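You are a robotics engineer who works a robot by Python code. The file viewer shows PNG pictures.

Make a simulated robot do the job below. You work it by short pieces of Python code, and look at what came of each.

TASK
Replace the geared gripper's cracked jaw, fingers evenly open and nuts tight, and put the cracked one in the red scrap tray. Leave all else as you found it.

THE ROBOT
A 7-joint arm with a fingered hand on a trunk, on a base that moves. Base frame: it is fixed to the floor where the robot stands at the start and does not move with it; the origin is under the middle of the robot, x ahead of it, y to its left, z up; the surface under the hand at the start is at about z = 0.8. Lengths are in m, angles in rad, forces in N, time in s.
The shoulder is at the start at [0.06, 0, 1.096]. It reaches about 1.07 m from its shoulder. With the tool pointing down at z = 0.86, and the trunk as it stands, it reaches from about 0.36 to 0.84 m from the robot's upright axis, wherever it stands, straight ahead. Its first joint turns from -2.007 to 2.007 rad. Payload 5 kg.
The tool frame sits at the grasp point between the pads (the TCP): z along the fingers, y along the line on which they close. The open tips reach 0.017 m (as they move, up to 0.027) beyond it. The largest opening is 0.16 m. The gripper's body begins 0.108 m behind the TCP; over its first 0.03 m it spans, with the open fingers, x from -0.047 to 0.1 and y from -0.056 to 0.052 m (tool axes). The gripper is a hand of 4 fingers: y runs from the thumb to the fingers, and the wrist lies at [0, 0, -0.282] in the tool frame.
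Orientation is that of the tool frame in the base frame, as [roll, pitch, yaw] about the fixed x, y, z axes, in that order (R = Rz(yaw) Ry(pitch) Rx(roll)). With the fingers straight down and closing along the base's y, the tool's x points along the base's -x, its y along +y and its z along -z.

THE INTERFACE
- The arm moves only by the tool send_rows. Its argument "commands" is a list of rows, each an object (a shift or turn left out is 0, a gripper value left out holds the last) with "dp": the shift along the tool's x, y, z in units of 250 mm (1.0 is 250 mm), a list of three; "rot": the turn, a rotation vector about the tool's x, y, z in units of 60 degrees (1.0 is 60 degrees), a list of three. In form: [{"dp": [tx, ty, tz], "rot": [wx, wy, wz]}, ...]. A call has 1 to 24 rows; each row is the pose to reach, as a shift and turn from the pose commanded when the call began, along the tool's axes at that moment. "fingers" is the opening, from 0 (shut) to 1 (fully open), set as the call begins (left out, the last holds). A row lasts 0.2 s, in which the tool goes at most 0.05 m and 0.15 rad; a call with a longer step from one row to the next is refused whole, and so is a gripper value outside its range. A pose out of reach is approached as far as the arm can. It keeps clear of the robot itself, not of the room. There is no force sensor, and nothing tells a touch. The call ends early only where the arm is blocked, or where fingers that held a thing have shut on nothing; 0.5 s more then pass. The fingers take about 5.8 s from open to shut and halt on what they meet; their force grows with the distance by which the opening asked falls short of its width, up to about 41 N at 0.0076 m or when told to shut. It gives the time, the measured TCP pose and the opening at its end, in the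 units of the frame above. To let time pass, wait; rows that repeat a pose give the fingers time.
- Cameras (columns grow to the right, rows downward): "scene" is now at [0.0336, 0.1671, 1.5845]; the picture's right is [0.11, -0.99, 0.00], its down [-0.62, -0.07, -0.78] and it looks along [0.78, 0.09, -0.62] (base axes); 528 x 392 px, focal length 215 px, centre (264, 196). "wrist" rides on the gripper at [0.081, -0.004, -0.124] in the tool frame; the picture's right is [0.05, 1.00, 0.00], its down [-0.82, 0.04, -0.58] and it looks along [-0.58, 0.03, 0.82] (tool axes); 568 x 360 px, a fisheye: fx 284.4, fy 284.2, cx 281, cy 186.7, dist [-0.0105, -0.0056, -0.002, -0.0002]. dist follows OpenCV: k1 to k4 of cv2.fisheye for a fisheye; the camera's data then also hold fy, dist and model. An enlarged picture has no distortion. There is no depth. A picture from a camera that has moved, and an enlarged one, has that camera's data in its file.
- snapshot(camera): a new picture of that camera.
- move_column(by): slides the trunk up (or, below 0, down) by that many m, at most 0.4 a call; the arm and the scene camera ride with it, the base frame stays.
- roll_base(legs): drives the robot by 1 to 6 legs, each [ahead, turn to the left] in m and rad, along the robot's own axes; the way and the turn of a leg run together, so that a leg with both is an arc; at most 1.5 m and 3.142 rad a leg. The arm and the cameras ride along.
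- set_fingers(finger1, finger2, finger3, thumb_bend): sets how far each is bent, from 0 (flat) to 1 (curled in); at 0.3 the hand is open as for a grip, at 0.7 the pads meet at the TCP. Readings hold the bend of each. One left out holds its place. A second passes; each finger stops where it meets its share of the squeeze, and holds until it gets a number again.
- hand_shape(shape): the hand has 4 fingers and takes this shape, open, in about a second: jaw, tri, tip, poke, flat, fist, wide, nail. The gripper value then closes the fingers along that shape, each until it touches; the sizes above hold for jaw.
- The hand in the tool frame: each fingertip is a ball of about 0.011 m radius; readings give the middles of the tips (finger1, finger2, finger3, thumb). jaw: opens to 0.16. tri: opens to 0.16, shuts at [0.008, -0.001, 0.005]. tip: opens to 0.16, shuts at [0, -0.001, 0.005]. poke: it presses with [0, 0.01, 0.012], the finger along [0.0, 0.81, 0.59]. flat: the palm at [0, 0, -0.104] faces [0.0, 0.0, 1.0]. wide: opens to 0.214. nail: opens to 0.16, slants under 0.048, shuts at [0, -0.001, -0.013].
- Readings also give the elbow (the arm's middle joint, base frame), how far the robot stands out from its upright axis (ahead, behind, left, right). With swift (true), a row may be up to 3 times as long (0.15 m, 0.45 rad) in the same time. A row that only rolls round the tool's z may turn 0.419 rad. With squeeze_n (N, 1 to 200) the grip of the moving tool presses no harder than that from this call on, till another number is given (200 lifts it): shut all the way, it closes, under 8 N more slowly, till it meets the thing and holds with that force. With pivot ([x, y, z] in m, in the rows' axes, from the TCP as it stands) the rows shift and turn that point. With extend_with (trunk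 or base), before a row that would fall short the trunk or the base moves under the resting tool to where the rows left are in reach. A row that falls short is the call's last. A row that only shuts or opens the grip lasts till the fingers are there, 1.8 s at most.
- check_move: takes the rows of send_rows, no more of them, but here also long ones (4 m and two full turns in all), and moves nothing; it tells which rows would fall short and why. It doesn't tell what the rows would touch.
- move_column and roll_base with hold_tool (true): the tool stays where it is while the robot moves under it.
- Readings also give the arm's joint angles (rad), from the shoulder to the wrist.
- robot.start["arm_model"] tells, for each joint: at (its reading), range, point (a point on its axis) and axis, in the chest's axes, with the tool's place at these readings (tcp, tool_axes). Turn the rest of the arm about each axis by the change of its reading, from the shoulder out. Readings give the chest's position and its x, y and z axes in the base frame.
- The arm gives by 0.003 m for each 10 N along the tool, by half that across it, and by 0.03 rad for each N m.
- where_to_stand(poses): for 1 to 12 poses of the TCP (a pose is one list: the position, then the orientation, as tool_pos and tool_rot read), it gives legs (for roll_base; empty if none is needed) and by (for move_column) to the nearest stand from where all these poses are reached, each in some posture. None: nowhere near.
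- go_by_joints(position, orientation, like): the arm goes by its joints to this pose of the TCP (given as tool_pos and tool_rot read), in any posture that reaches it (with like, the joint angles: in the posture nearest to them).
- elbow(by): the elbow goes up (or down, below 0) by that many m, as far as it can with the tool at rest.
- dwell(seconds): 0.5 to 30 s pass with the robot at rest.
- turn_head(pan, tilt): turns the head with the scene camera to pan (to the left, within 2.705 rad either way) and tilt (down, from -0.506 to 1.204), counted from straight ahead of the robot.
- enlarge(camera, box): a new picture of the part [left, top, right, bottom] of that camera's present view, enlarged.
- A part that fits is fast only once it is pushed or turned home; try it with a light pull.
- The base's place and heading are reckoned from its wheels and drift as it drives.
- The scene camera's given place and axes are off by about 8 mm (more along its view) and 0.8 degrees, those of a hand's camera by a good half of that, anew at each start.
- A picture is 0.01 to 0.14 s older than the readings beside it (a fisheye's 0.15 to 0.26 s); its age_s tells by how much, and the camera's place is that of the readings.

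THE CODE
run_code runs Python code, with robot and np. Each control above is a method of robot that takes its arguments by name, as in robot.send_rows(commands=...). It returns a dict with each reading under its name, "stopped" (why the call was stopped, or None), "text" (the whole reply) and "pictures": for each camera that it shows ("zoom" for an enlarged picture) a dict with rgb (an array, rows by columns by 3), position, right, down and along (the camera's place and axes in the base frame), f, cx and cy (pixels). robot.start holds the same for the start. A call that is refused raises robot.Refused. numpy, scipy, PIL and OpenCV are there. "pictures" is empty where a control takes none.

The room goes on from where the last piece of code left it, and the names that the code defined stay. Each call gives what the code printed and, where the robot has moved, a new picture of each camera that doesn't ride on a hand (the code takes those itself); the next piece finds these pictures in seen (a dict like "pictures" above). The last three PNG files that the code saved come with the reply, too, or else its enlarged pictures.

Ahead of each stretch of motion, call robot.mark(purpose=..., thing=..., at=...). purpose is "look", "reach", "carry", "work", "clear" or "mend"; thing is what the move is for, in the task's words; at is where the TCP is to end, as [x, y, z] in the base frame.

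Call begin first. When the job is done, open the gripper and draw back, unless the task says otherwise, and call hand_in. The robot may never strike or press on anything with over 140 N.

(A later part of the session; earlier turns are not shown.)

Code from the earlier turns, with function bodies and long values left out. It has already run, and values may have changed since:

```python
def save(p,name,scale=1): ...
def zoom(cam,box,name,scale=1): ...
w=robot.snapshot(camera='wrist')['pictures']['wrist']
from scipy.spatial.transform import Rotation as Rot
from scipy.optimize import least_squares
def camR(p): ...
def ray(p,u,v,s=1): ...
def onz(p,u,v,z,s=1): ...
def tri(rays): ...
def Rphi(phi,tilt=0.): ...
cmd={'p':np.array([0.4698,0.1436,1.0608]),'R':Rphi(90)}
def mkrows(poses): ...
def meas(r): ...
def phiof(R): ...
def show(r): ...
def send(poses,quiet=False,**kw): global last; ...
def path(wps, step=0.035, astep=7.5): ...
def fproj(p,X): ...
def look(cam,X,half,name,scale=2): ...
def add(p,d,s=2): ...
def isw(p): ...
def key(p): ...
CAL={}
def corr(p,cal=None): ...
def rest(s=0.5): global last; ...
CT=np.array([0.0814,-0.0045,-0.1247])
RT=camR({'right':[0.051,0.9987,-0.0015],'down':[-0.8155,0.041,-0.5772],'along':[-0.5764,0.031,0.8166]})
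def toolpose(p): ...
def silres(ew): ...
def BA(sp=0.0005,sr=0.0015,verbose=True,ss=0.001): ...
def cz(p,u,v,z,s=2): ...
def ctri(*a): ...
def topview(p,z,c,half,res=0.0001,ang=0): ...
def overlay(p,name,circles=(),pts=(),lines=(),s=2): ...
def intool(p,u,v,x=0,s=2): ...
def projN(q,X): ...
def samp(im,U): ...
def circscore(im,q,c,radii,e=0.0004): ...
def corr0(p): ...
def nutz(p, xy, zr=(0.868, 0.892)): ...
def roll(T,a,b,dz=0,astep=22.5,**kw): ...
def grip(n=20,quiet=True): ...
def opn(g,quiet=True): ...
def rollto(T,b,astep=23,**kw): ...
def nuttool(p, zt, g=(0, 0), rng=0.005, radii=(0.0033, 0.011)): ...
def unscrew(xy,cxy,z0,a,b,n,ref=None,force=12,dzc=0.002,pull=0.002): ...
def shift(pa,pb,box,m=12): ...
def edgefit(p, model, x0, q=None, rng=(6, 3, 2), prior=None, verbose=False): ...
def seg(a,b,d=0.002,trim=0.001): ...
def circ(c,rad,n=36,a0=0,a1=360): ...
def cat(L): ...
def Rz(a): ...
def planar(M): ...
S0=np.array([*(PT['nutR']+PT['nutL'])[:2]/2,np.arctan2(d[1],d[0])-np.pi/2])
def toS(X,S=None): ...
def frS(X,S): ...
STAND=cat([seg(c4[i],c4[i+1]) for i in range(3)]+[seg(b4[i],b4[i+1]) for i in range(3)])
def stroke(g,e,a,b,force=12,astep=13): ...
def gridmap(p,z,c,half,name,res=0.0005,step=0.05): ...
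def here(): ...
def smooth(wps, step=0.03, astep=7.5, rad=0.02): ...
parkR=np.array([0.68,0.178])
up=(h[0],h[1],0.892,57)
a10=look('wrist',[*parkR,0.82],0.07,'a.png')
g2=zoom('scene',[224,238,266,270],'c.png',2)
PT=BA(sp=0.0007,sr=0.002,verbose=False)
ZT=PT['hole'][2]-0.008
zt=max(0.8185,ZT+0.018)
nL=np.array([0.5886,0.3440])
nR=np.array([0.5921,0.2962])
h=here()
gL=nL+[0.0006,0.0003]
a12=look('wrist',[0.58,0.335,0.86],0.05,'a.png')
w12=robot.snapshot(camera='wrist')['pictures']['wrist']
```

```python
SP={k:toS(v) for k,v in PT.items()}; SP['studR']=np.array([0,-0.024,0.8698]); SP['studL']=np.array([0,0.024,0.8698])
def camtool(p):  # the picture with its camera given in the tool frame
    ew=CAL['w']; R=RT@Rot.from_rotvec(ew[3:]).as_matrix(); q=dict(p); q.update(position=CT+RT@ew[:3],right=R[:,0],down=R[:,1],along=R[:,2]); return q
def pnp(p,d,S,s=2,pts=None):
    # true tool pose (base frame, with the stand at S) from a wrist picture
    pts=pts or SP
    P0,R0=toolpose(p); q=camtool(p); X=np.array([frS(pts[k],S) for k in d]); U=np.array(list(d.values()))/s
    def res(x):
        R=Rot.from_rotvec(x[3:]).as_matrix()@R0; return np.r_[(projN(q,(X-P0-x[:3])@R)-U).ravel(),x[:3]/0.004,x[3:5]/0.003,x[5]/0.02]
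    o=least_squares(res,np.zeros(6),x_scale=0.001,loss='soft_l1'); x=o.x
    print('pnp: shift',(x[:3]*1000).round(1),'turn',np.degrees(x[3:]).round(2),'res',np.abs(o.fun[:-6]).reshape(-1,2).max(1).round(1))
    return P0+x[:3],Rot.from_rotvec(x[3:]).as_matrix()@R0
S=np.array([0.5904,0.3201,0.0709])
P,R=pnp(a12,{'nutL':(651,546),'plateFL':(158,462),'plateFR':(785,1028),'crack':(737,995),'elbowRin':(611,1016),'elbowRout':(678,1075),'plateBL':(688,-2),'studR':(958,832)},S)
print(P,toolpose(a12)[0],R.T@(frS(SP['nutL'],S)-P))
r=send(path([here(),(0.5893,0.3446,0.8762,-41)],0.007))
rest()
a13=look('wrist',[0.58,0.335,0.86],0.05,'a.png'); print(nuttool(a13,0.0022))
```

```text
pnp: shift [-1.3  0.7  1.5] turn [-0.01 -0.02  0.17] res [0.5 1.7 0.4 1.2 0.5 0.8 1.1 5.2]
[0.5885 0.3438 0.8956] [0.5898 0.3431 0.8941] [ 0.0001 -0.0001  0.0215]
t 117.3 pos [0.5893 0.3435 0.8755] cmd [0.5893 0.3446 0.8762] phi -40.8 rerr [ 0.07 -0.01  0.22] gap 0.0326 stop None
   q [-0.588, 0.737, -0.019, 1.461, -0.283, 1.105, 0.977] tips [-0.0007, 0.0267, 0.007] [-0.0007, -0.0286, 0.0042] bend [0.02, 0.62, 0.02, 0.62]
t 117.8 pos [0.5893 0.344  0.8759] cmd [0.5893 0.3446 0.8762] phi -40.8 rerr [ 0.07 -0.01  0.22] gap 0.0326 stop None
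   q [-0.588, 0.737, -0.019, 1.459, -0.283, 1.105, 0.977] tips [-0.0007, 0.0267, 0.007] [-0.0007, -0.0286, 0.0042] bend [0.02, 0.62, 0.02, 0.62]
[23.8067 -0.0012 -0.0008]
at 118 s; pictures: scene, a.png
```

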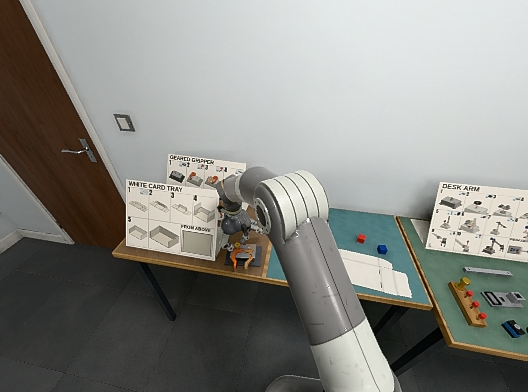

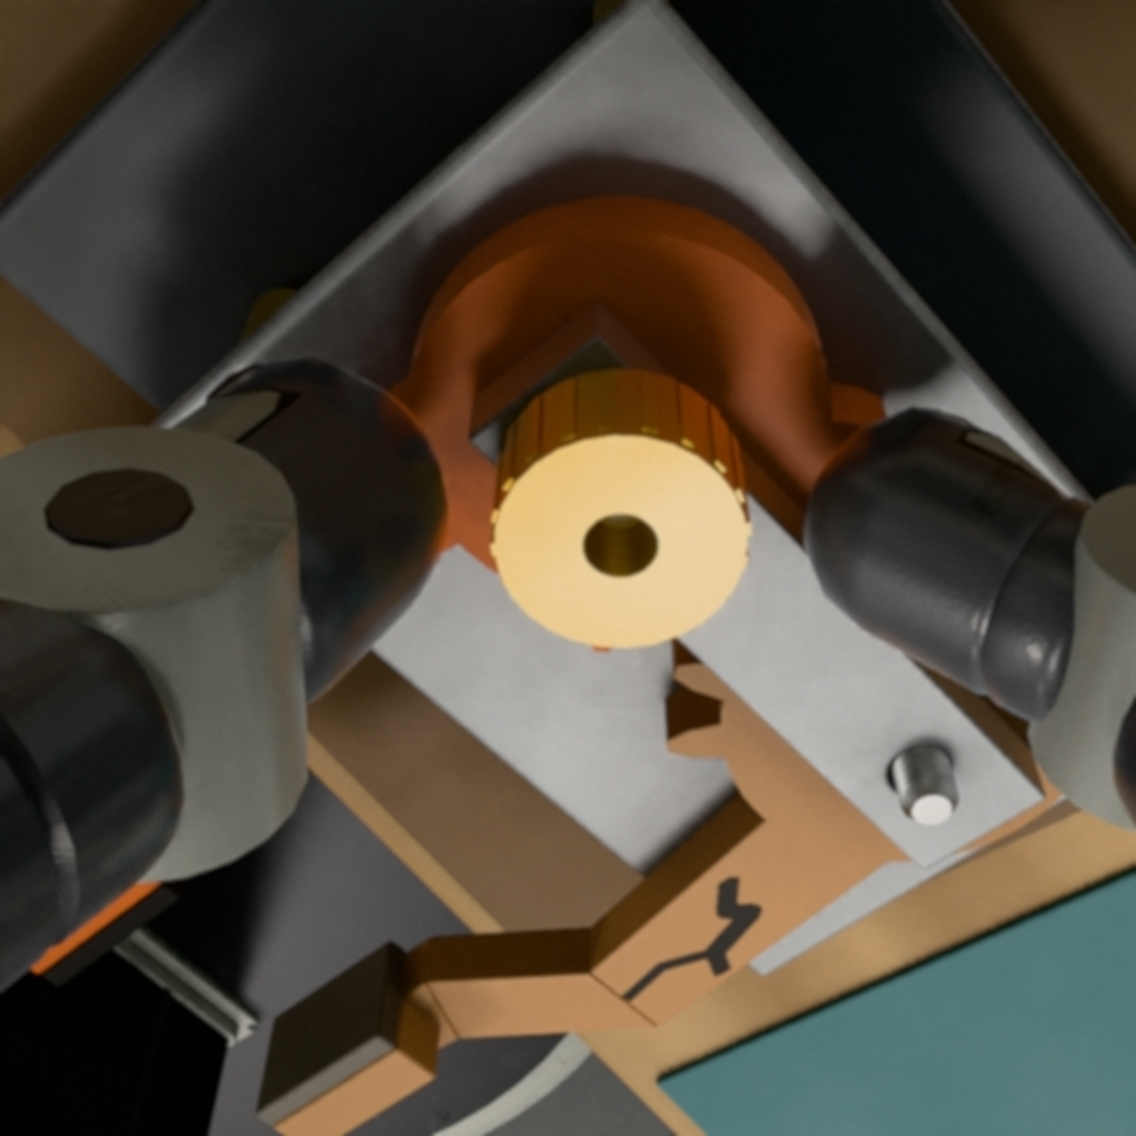

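```python
def withpose(p,P,R):
    q=camtool(p); Rc=R@camR(q); q.update(position=P+R@q['position'],right=Rc[:,0],down=Rc[:,1],along=Rc[:,2]); return q
P,R=pnp(a13,{'nutL':(620,545),'plateFR':(764,977),'crack':(712,953),'elbowRin':(591,972),'elbowRout':(658,1027),'plateBL':(656,-8),'neckR':(763,820)},S)
q=withpose(a13,P,R); print(P,R.T@(frS(SP['nutL'],S)-P))
for z in (0.868,0.869,0.870): print(toS(onz(q,932,809,z,2),S))
for z in (0.861,0.862): print([toS(onz(q,*u,z,2),S) for u in ((922,771),(1042,796),(928,866),(601,339),(470,438))])
robot.mark(purpose='work',thing='left nut',at=[*nL,0.876])
gL=np.array([0.5888,0.3444])
r=send([(np.array([*gL,0.8764]),Rphi(-41))],fingers=0,squeeze_n=20)
r=rollto([*(gL+[0.0005,-0.0003]),0.8768],30,astep=12)
b14=look('scene',[0.61,0.37,0.90],0.09,'b.png'); print(nutz(b14,nL))
w14=robot.snapshot(camera='wrist')['pictures']['wrist']; save(w14,'c.png',2)
```

```text
pnp: shift [0.4 0.2 1.2] turn [0.04 0.06 0.34] res [1.8 0.5 0.4 0.3 0.8 1.  0.8]
[0.5895 0.3443 0.876 ] [-0.0008 -0.0005  0.0019]
[ 0.     -0.0239  0.868 ]
[ 0.0004 -0.0231  0.869 ]
[ 0.0008 -0.0223  0.87  ]
[array([-0.0005, -0.0246,  0.861 ]), array([ 0.0071, -0.0358,  0.861 ]), array([-0.0078, -0.0362,  0.861 ]), array([0.0072, 0.0353, 0.861 ]), array([-0.0086,  0.0357,  0.861 ])]
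[array([-0.0001, -0.0239,  0.862 ]), array([ 0.0074, -0.035 ,  0.862 ]), array([-0.0074, -0.0353,  0.862 ]), array([0.0075, 0.0357, 0.862 ]), array([-0.0082,  0.0361,  0.862 ])]
t 119.3 pos [0.5887 0.344  0.8758] cmd [0.5888 0.3444 0.8764] phi -40.6 rerr [-0.04 -0.31  0.39] gap 0.0192 stop None
   q [-0.592, 0.733, -0.021, 1.466, -0.283, 1.1, 0.981] tips [-0.0004, 0.0201, 0.0062] [-0.0004, -0.0199, 0.0039] bend [0.12, 0.66, 0.13, 0.66]
t 120.9 pos [0.5896 0.3437 0.8756] cmd [0.5893 0.3441 0.8768] phi 30.1 rerr [-0.26 -0.11  0.09] gap 0.0188 stop None
   q [-0.415, 0.749, 0.239, 1.461, -0.506, 1.121, -0.117] tips [-0.0001, 0.0194, 0.005] [-0.0004, -0.0199, 0.0039] bend [0.23, 0.66, 0.23, 0.66]
[4.6686 0.868  0.001 ]
at 121 s; pictures: scene, b.png, c.png
```

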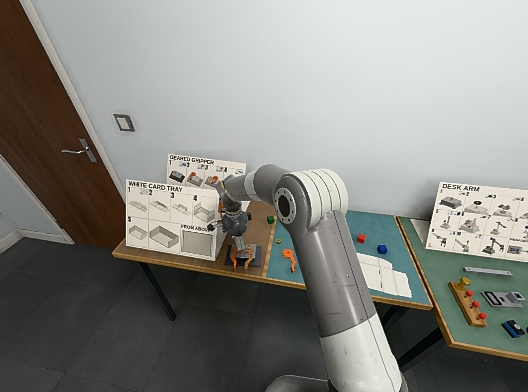

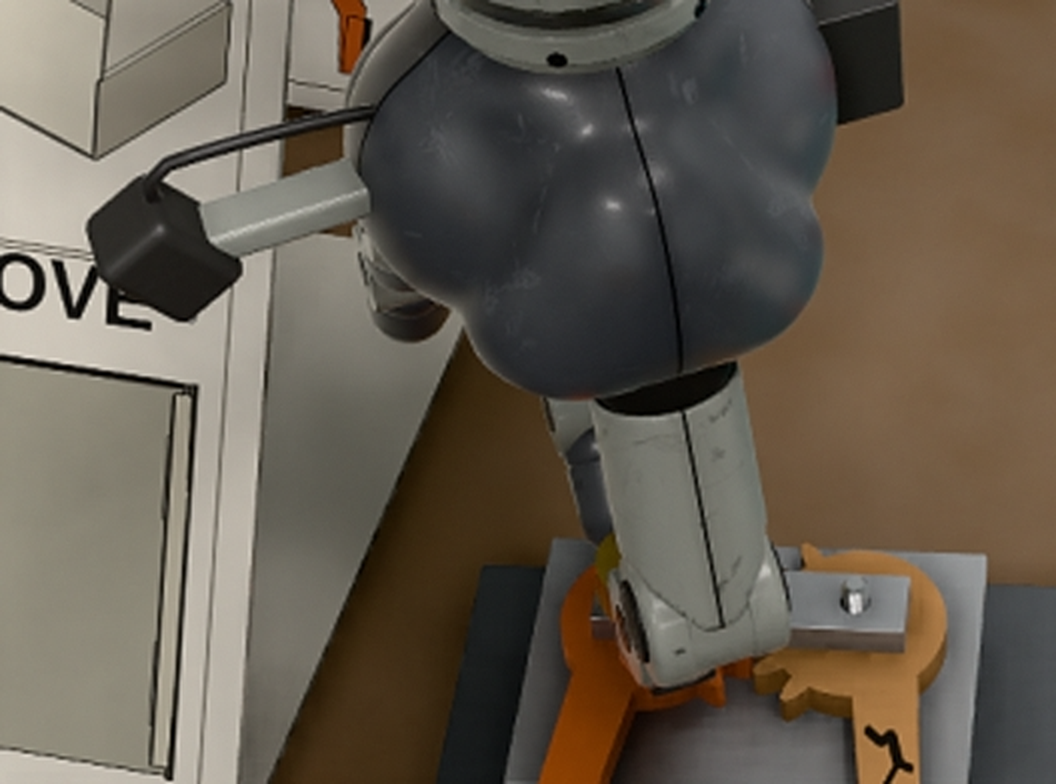

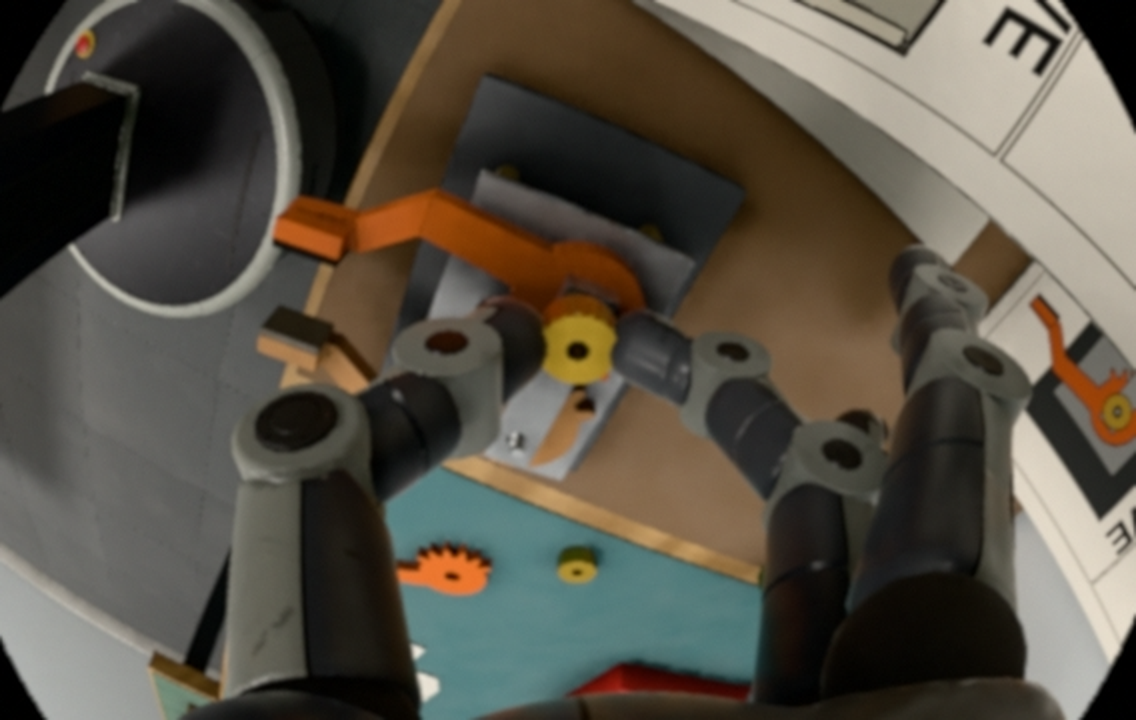

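```python
def standfit(p,S):
    return edgefit(p,planar(STAND),S,prior=(0.002,0.002,0.01))
def stroke2(g,e,a,b,xy,force=12,astep=13,hop=0):
    global S
    if last['finger_gap']<0.026: opn(0.029)
    if hop:
        h=here(); n=int(np.ceil(abs(a-h[3])/23.9)); 
        r=send([(np.array(h[:3])*(1-t)+np.array(g)*t+[0,0,hop*min(1,2*np.sin(np.pi*t))],Rphi(h[3]*(1-t)+a*t)) for t in np.arange(1,n+1)/n],quiet=True)
    else: r=rollto(g,a,astep=23.9,quiet=True)
    assert not r['stopped']
    r0=grip(force)
    p=zoom('scene',[224,238,266,270],'c.png',2); Sn,ok=standfit(p,S); A=nutz(p,xy)
    w=look('wrist',[*xy,g[2]-0.003],0.035,'b.png'); nt=nuttool(w,g[2]-A[1],rng=0.004)
    r=rollto(e,b,astep=astep,quiet=True)
    print('t',r['time'],'nut',A,'intool',nt,'stand',((Sn-S)*1000).round(1),ok,'grip',((meas(r0)[0]-g)*1000).round(1),'end',((meas(r)[0]-e)*1000).round(1),'gap',r['finger_gap'])
    assert not r['stopped'] and r['finger_gap']>0.012
    return A[1],Sn
est=0.8741
for i in range(4):
    zn,Sn=stroke2(np.array([*gL,est+0.0028]),np.array([*(gL+[0.0005,-0.0003]),est+0.0032]),-43,33,nL); est+=0.0002
    if np.abs(Sn-S)[:2].max()>0.0015: break
```

```text
t 126.6 nut [16.1691  0.8741  0.0002] intool [23.6218 -0.0015 -0.0004] stand [ 0.1  0.  -4.2] (148, 291) grip [ 1.5  0.6 -0.7] end [ 0.   0.4 -1. ] gap 0.0163
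t 132.5 nut [16.821   0.8743  0.    ] intool [25.3616 -0.0007 -0.0008] stand [-0.1 -0.  -3. ] (148, 291) grip [ 1.3 -1.2 -0.3] end [ 0.8 -1.1 -1. ] gap 0.0182
t 138.4 nut [16.9734  0.8746  0.    ] intool [23.5995 -0.001  -0.0007] stand [ 0.   0.  -2.2] (134, 291) grip [ 2.3 -0.5 -0.9] end [ 1.7 -0.5 -1.3] gap 0.0163
t 144.4 nut [17.0141  0.8747  0.    ] intool [23.4407 -0.0008 -0.0005] stand [-0.1 -0.  -1. ] (144, 291) grip [ 2.2 -0.3  0.6] end [ 1.6 -0.1  0.5] gap 0.0158
at 144 s; pictures: scene, c.png, b.png
```

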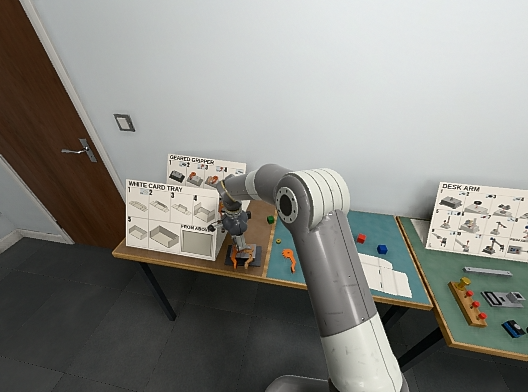

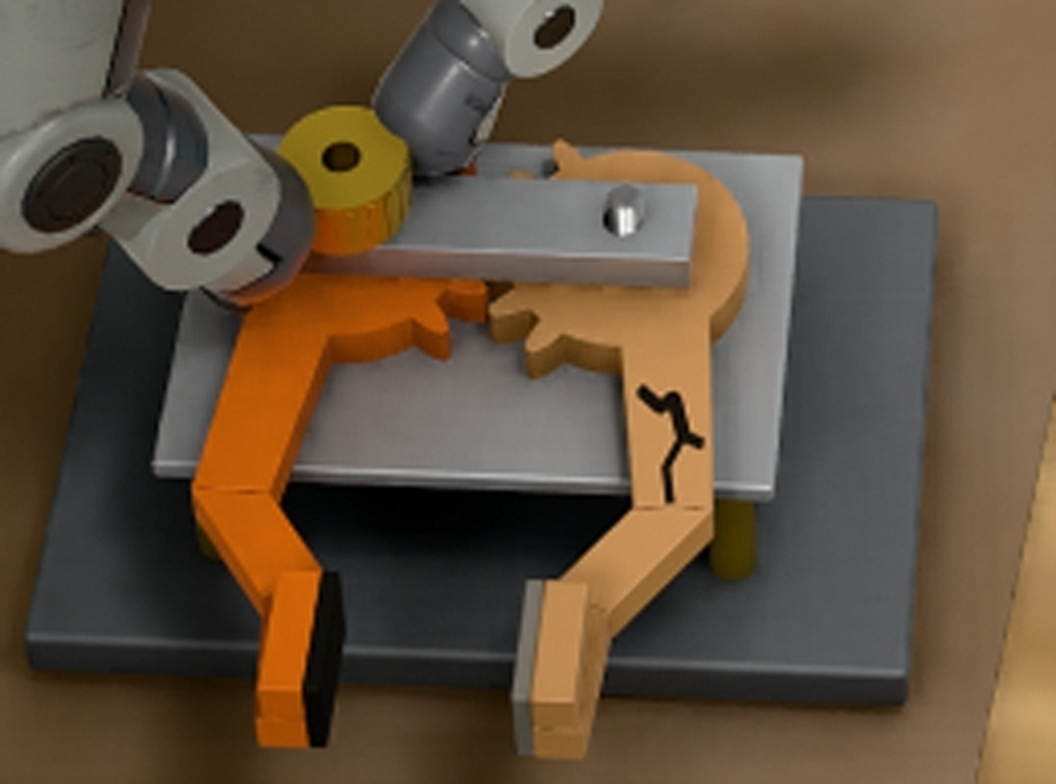

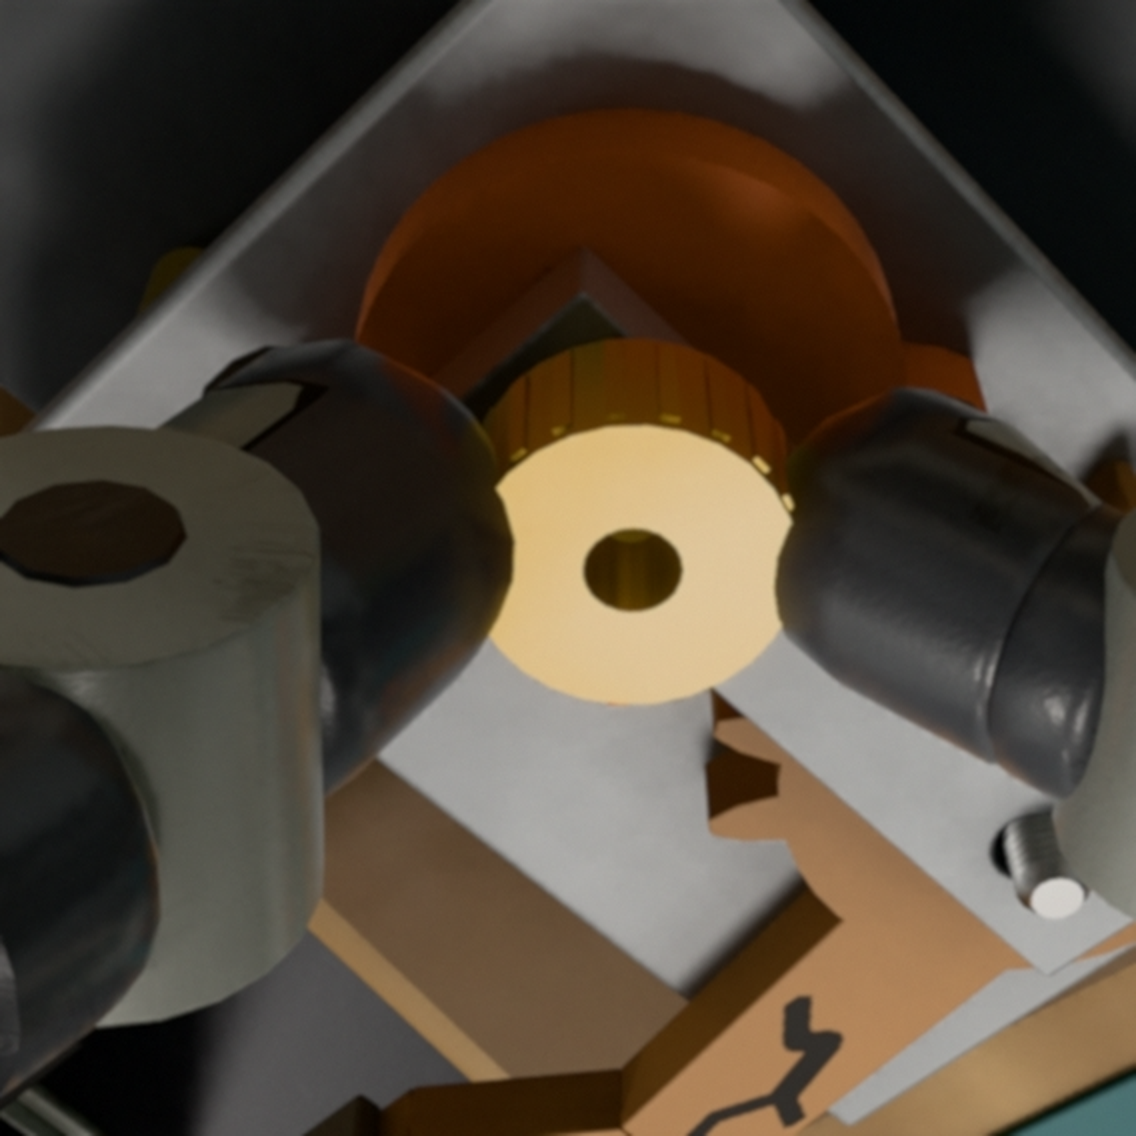

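```python
gL=np.array([0.5886,0.3442])
for i in range(5):
    zn,Sn=stroke2(np.array([*gL,est+0.0035]),np.array([*(gL+[0.0007,-0.0003]),est+0.004]),-46-i,33,nL); est+=0.00021
    if np.abs(Sn-S)[:2].max()>0.0015: break
print(est)
print(robot.check_move(commands=mkrows(path([here(),(*cmd['p'],-135)],astep=14)))['text'])
```

```text
t 150.4 nut [16.9359  0.875   0.    ] intool [25.1455 -0.0009 -0.0007] stand [-0.1 -0.  -2.9] (153, 291) grip [ 1.4  0.1 -1.2] end [ 0.4  0.1 -1.7] gap 0.0186
t 156.5 nut [17.5878  0.8752  0.    ] intool [25.7433 -0.0012 -0.001 ] stand [-0.1 -0.1 -2.8] (138, 291) grip [ 1.9 -1.1 -0.6] end [-0.3  0.3 -0.4] gap 0.0181
t 162.9 nut [16.7796  0.8753  0.    ] intool [24.2382 -0.0021 -0.0008] stand [-0.1 -0.1 -3.9] (148, 291) grip [ 1.7 -0.1 -0.4] end [0.3 0.9 0.8] gap 0.0178
t 169.8 nut [17.1987  0.8757  0.    ] intool [25.0036 -0.0013 -0.0016] stand [-0.  -0.1 -3.6] (134, 291) grip [1.9 0.1 0.6] end [ 0.  -0.8 -0.3] gap 0.0187
t 176.1 nut [17.2762  0.8758  0.    ] intool [25.7684 -0.0017 -0.0006] stand [-0.1 -0.1 -2.6] (143, 291) grip [ 2.1 -0.4  0.3] end [ 0.1 -1.  -1.1] gap 0.019
0.8759500000000001
every row is in reach
fingertips at the last pose, as now bent (base frame): [[0.543, 0.255, 0.876], [0.576, 0.33, 0.874], [0.502, 0.298, 0.876], [0.604, 0.358, 0.876]]
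at 176 s; pictures: scene, c.png, b.png
```

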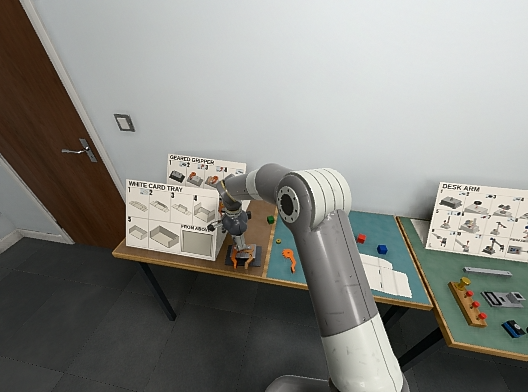

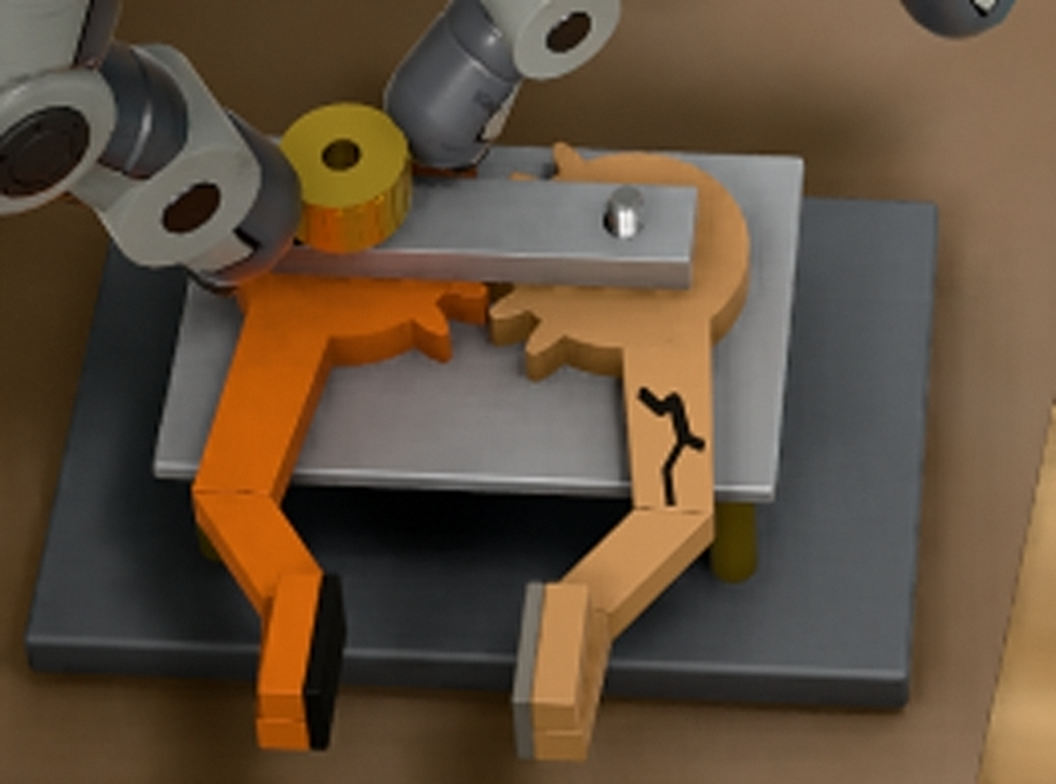

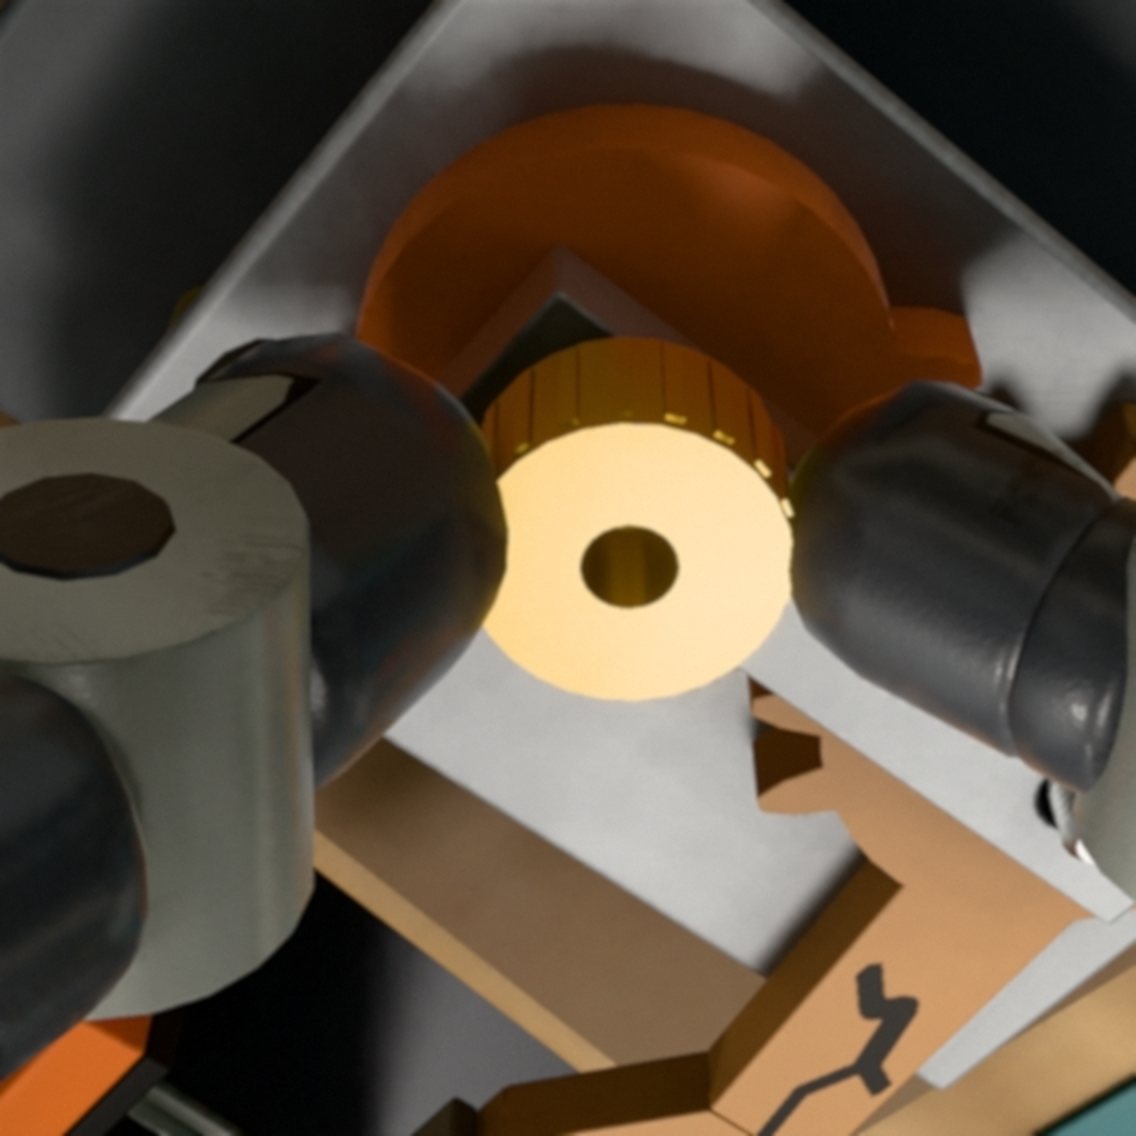

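```python
gL=np.array([0.5882,0.3440])
zn,Sn=stroke2(np.array([*gL,0.8818]),np.array([0.5892,0.3440,0.8826]),-130,33,nL,hop=0.004,astep=15); est+=0.00044
w=look('wrist',[*nL,0.878],0.035,'a.png'); print(nuttool(w,0.0058))
show(last)
```

```text
Traceback (most recent call last):
  File "code39", line 2, in <module>
    zn,Sn=stroke2(np.array([*gL,0.8818]),np.array([0.5892,0.3440,0.8826]),-130,33,nL,hop=0.004,astep=15); est+=0.00044
          ~~~~~~~^^^^^^^^^^^^^^^^^^^^^^^^^^^^^^^^^^^^^^^^^^^^^^^^^^^^^^^^^^^^^^^^^^^^^^^^^^^^^^^^^^^^^^^
  File "code37", line 8, in stroke2
    r=send([(np.array(h[:3])*(1-t)+np.array(g)*t+[0,0,hop*min(1,2*np.sin(np.pi*t))],Rphi(h[3]*(1-t)+a*t)) for t in np.arange(1,n+1)/n],quiet=True)
  File "code7", line 19, in send
    r=robot.send_rows(commands=mkrows(ch),**kw); last=r
Refused: row 1 steps farther than a row can; nothing moved
at 178 s; pictures: scene
```

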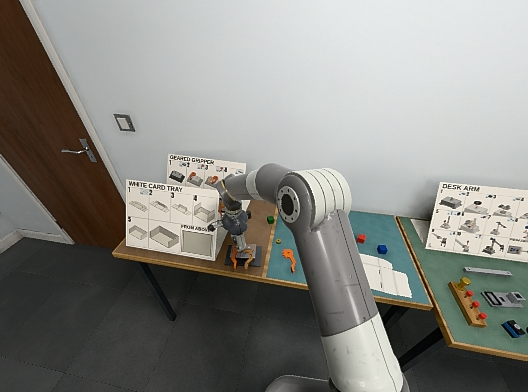

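```python
def back(g,a,hop):
    h=here(); n=int(np.ceil(abs(a-h[3])/21))
    return send([(np.array(h[:3])*(1-t)+np.array(g)*t+[0,0,hop*min(1,2*np.sin(np.pi*t))],Rphi(h[3]*(1-t)+a*t)) for t in np.arange(1,n+1)/n],quiet=True,swift=True)
def stroke2(g,e,a,b,xy,force=12,astep=13,hop=0):
    if last['finger_gap']<0.025: opn(0.029)
    r=back(g,a,hop) if hop else rollto(g,a,astep=23.9,quiet=True)
    assert not r['stopped']
    r0=grip(force)
    p=zoom('scene',[224,238,266,270],'c.png',2); Sn,ok=standfit(p,S); A=nutz(p,xy)
    w=look('wrist',[*xy,g[2]-0.003],0.035,'b.png'); nt=nuttool(w,g[2]-A[1],rng=0.004)
    print('nut',A,'intool',nt,'stand',((Sn-S)*1000).round(1),ok,'grip',((meas(r0)[0]-g)*1000).round(1),r0['finger_gap'],r0['joint angles'])
    assert r0['finger_gap']>0.013
    r=rollto(e,b,astep=astep,quiet=True)
    print('    t',r['time'],'end',((meas(r)[0]-e)*1000).round(1),'gap',r['finger_gap'])
    assert not r['stopped'] and r['finger_gap']>0.011
    return A[1],Sn
zn,Sn=stroke2(np.array([*gL,0.8818]),np.array([0.5892,0.3440,0.8826]),-130,33,nL,hop=0.004,astep=15); est+=0.00044
w=look('wrist',[*nL,0.878],0.035,'a.png'); print(nuttool(w,0.0058))
show(last)
```

```text
nut [5.3061 0.8868 0.001 ] intool [5.7503 0.0033 0.0037] stand [ 0.4  0.3 -1.4] (97, 291) grip [ 0.1  0.8 -1. ] 0.017 [-0.817, 0.757, -0.36, 1.463, -0.01, 1.143, 2.332]
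    t 184.3 end [ 0.9 -1.8 -0.6] gap 0.016
[19.2596  0.0006 -0.0005]
t 184.3 pos [0.5901 0.3422 0.882 ] cmd [0.5892 0.344  0.8826] phi 33.1 rerr [-0.19 -0.02  0.13] gap 0.016 stop None
   q [-0.401, 0.745, 0.26, 1.456, -0.525, 1.134, -0.168] tips [-0.0003, 0.0178, 0.0069] [-0.0003, -0.0199, 0.0039] bend [0.27, 0.66, 0.27, 0.66]
at 184 s; pictures: scene, c.png, b.png, a.png
```

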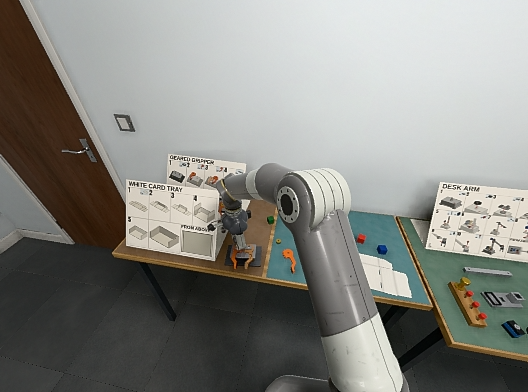

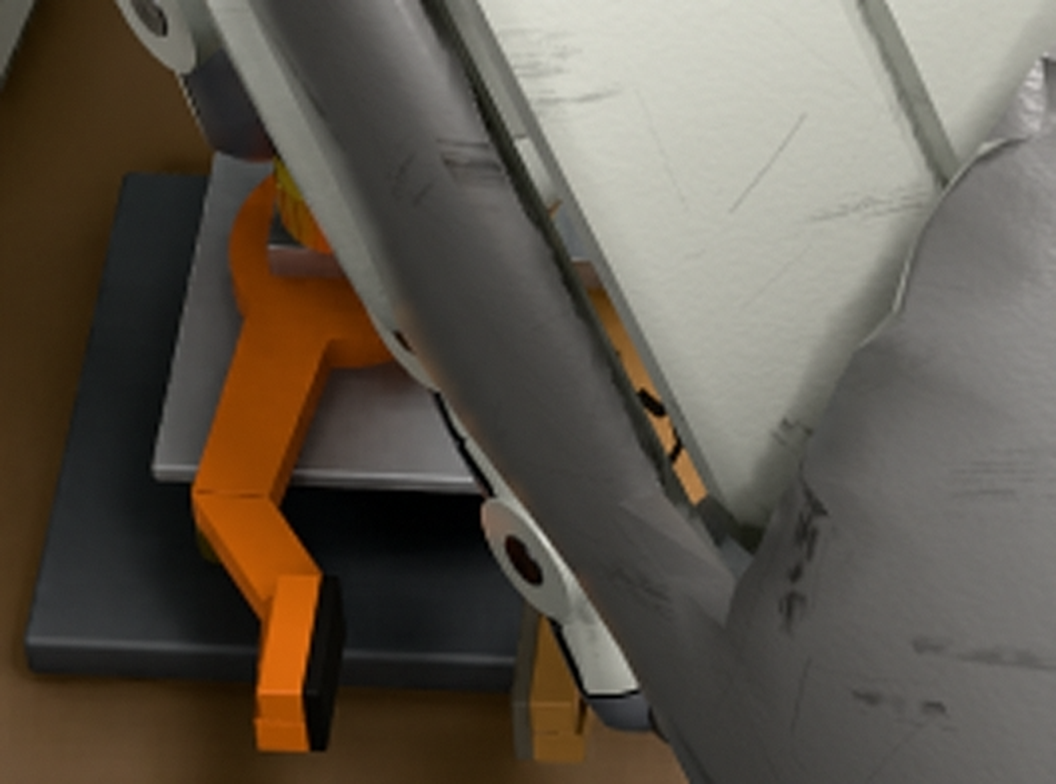

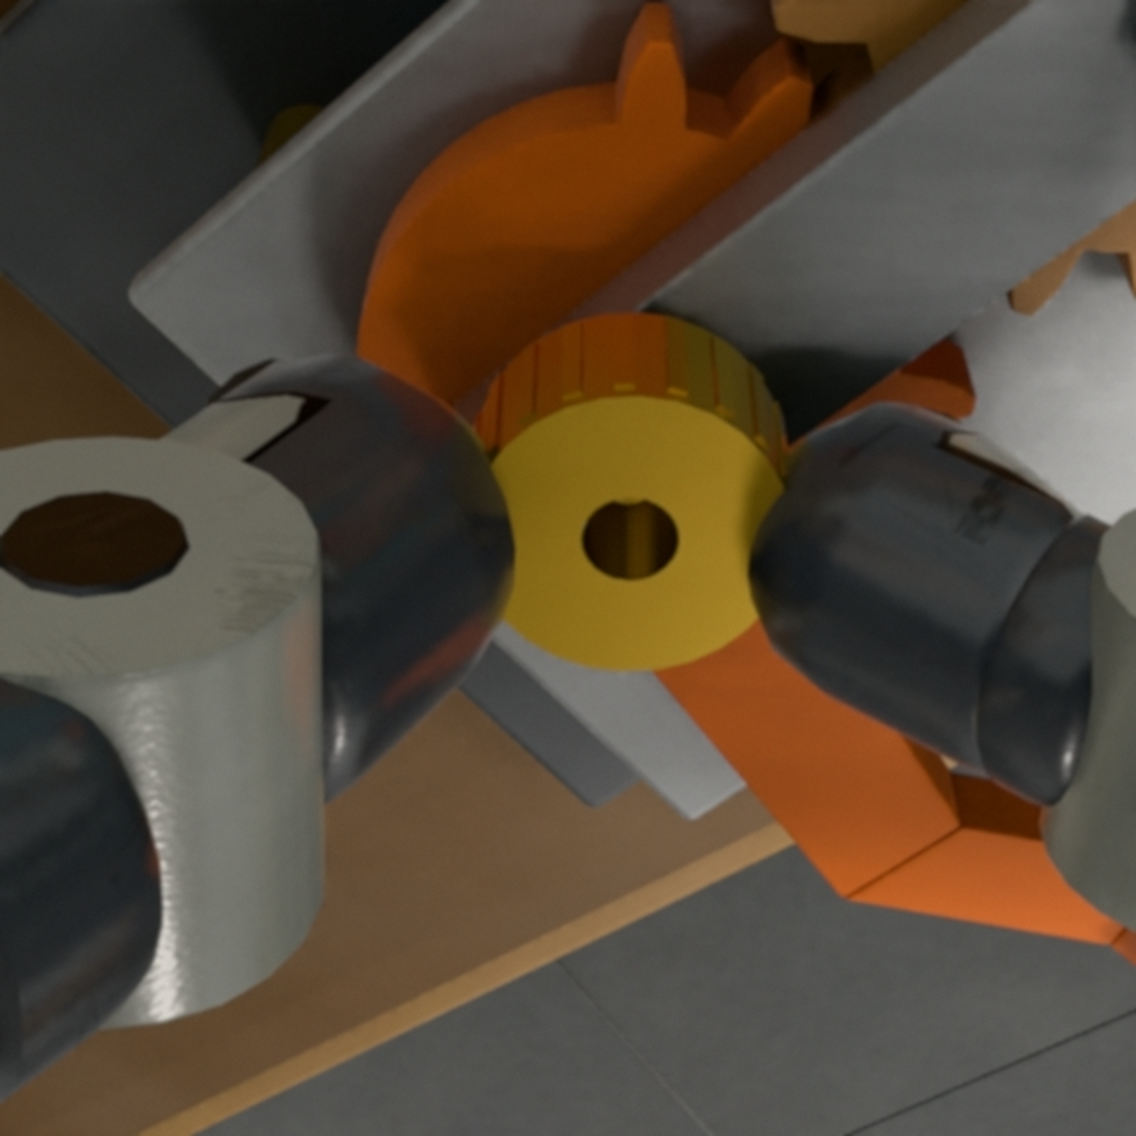

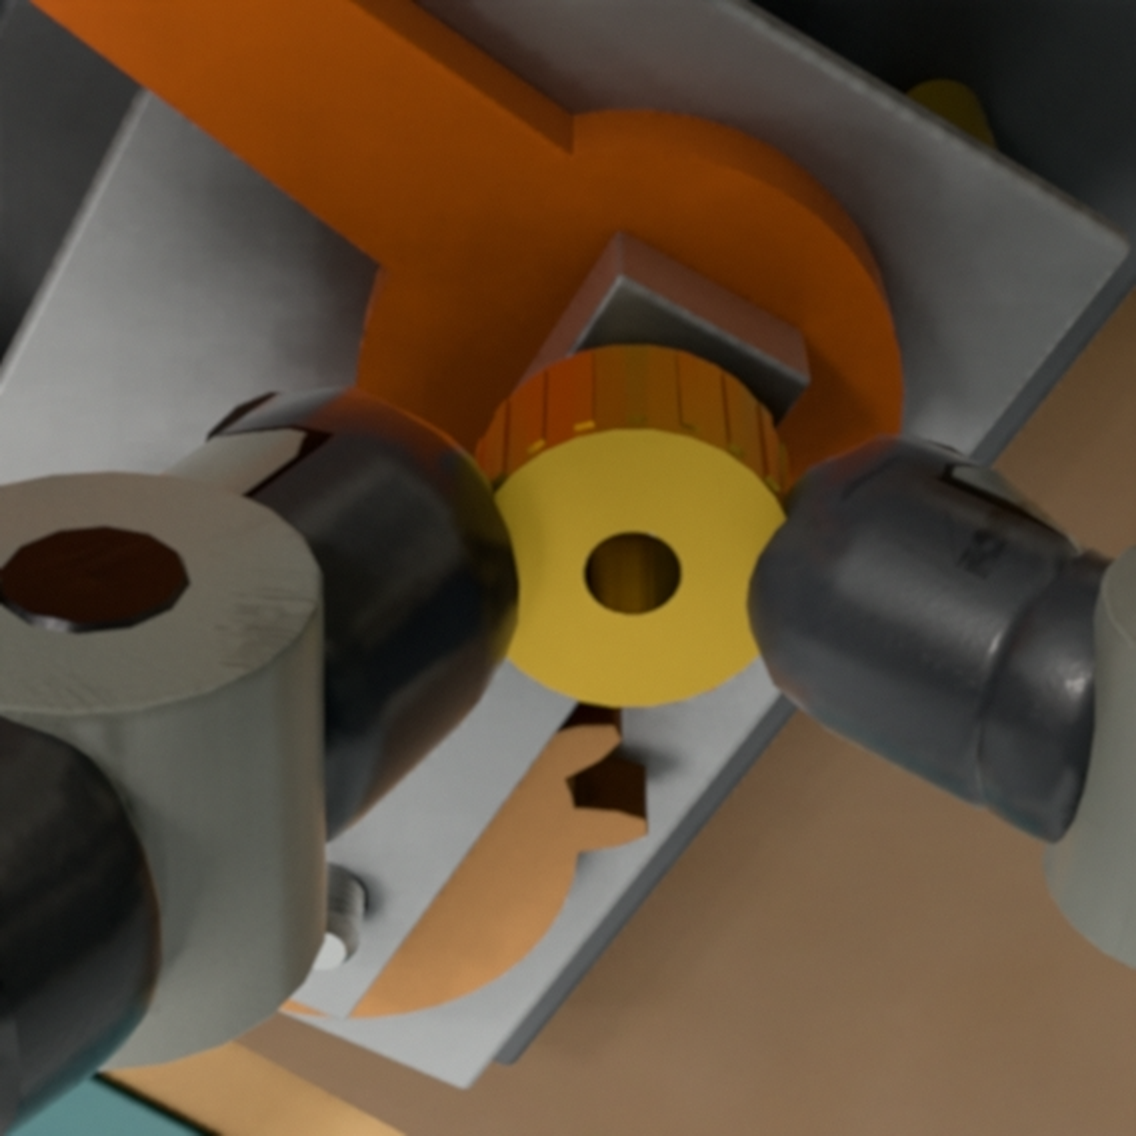

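```python
def stroke3(g,e,a,b,force=12,astep=15,hop=0.003):
    g=np.array(g);e=np.array(e)
    if last['finger_gap']<0.025: opn(0.029)
    r=back(g,a,hop) if hop else rollto(g,a,astep=23.9,quiet=True)
    assert not r['stopped']
    r0=grip(force)
    assert r0['finger_gap']>0.013
    r=rollto(e,b,astep=astep,quiet=True)
    print('t',r['time'],'grip',((meas(r0)[0]-g)*1000).round(1),r0['finger_gap'],'end',((meas(r)[0]-e)*1000).round(1),'gap',r['finger_gap'])
    assert not r['stopped'] and r['finger_gap']>0.011
    return r
gL=np.array([0.5886,0.3437])
for i in range(2):
    stroke3([*gL,0.8818],[0.5892,0.3437,0.8826],-130,33)
    w=look('wrist',[*nL,0.878],0.035,'a.png'); print(nuttool(w,0.005))
stroke3([*gL,0.8812],[0.5892,0.3437,0.8842],-130,33)
rest()
a15=look('wrist',[*nL,0.872],0.045,'b.png'); print(nuttool(a15,0.004))
g3=zoom('scene',[224,238,266,270],'c.png',2); print(standfit(g3,S))
```

```text
t 192.6 grip [ 0.1 -0.7  0.2] 0.0165 end [ 1.1  0.  -1.5] gap 0.0159
[19.9904 -0.0001 -0.0004]
t 200.0 grip [-0.3  0.7  0.6] 0.0185 end [ 0.5 -0.6 -0.8] gap 0.0181
[19.1823  0.0008 -0.0003]
t 207.5 grip [ 1.5 -0.6  0.6] 0.0181 end [-1.   0.1 -1.1] gap 0.0168
t 208.0 pos [0.5883 0.3437 0.8831] cmd [0.5892 0.3437 0.8842] phi 33.2 rerr [-0.26 -0.13  0.19] gap 0.0168 stop None
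   q [-0.393, 0.742, 0.276, 1.461, -0.538, 1.136, -0.159] tips [0.0005, 0.0182, 0.0052] [0.0004, -0.0206, 0.0039] bend [0.16, 0.66, 0.23, 0.66]
[18.0616 -0.0003 -0.0001]
(array([0.5905, 0.3203, 0.0676]), (139, 291))
at 208 s; pictures: scene, a.png, b.png, c.png
```

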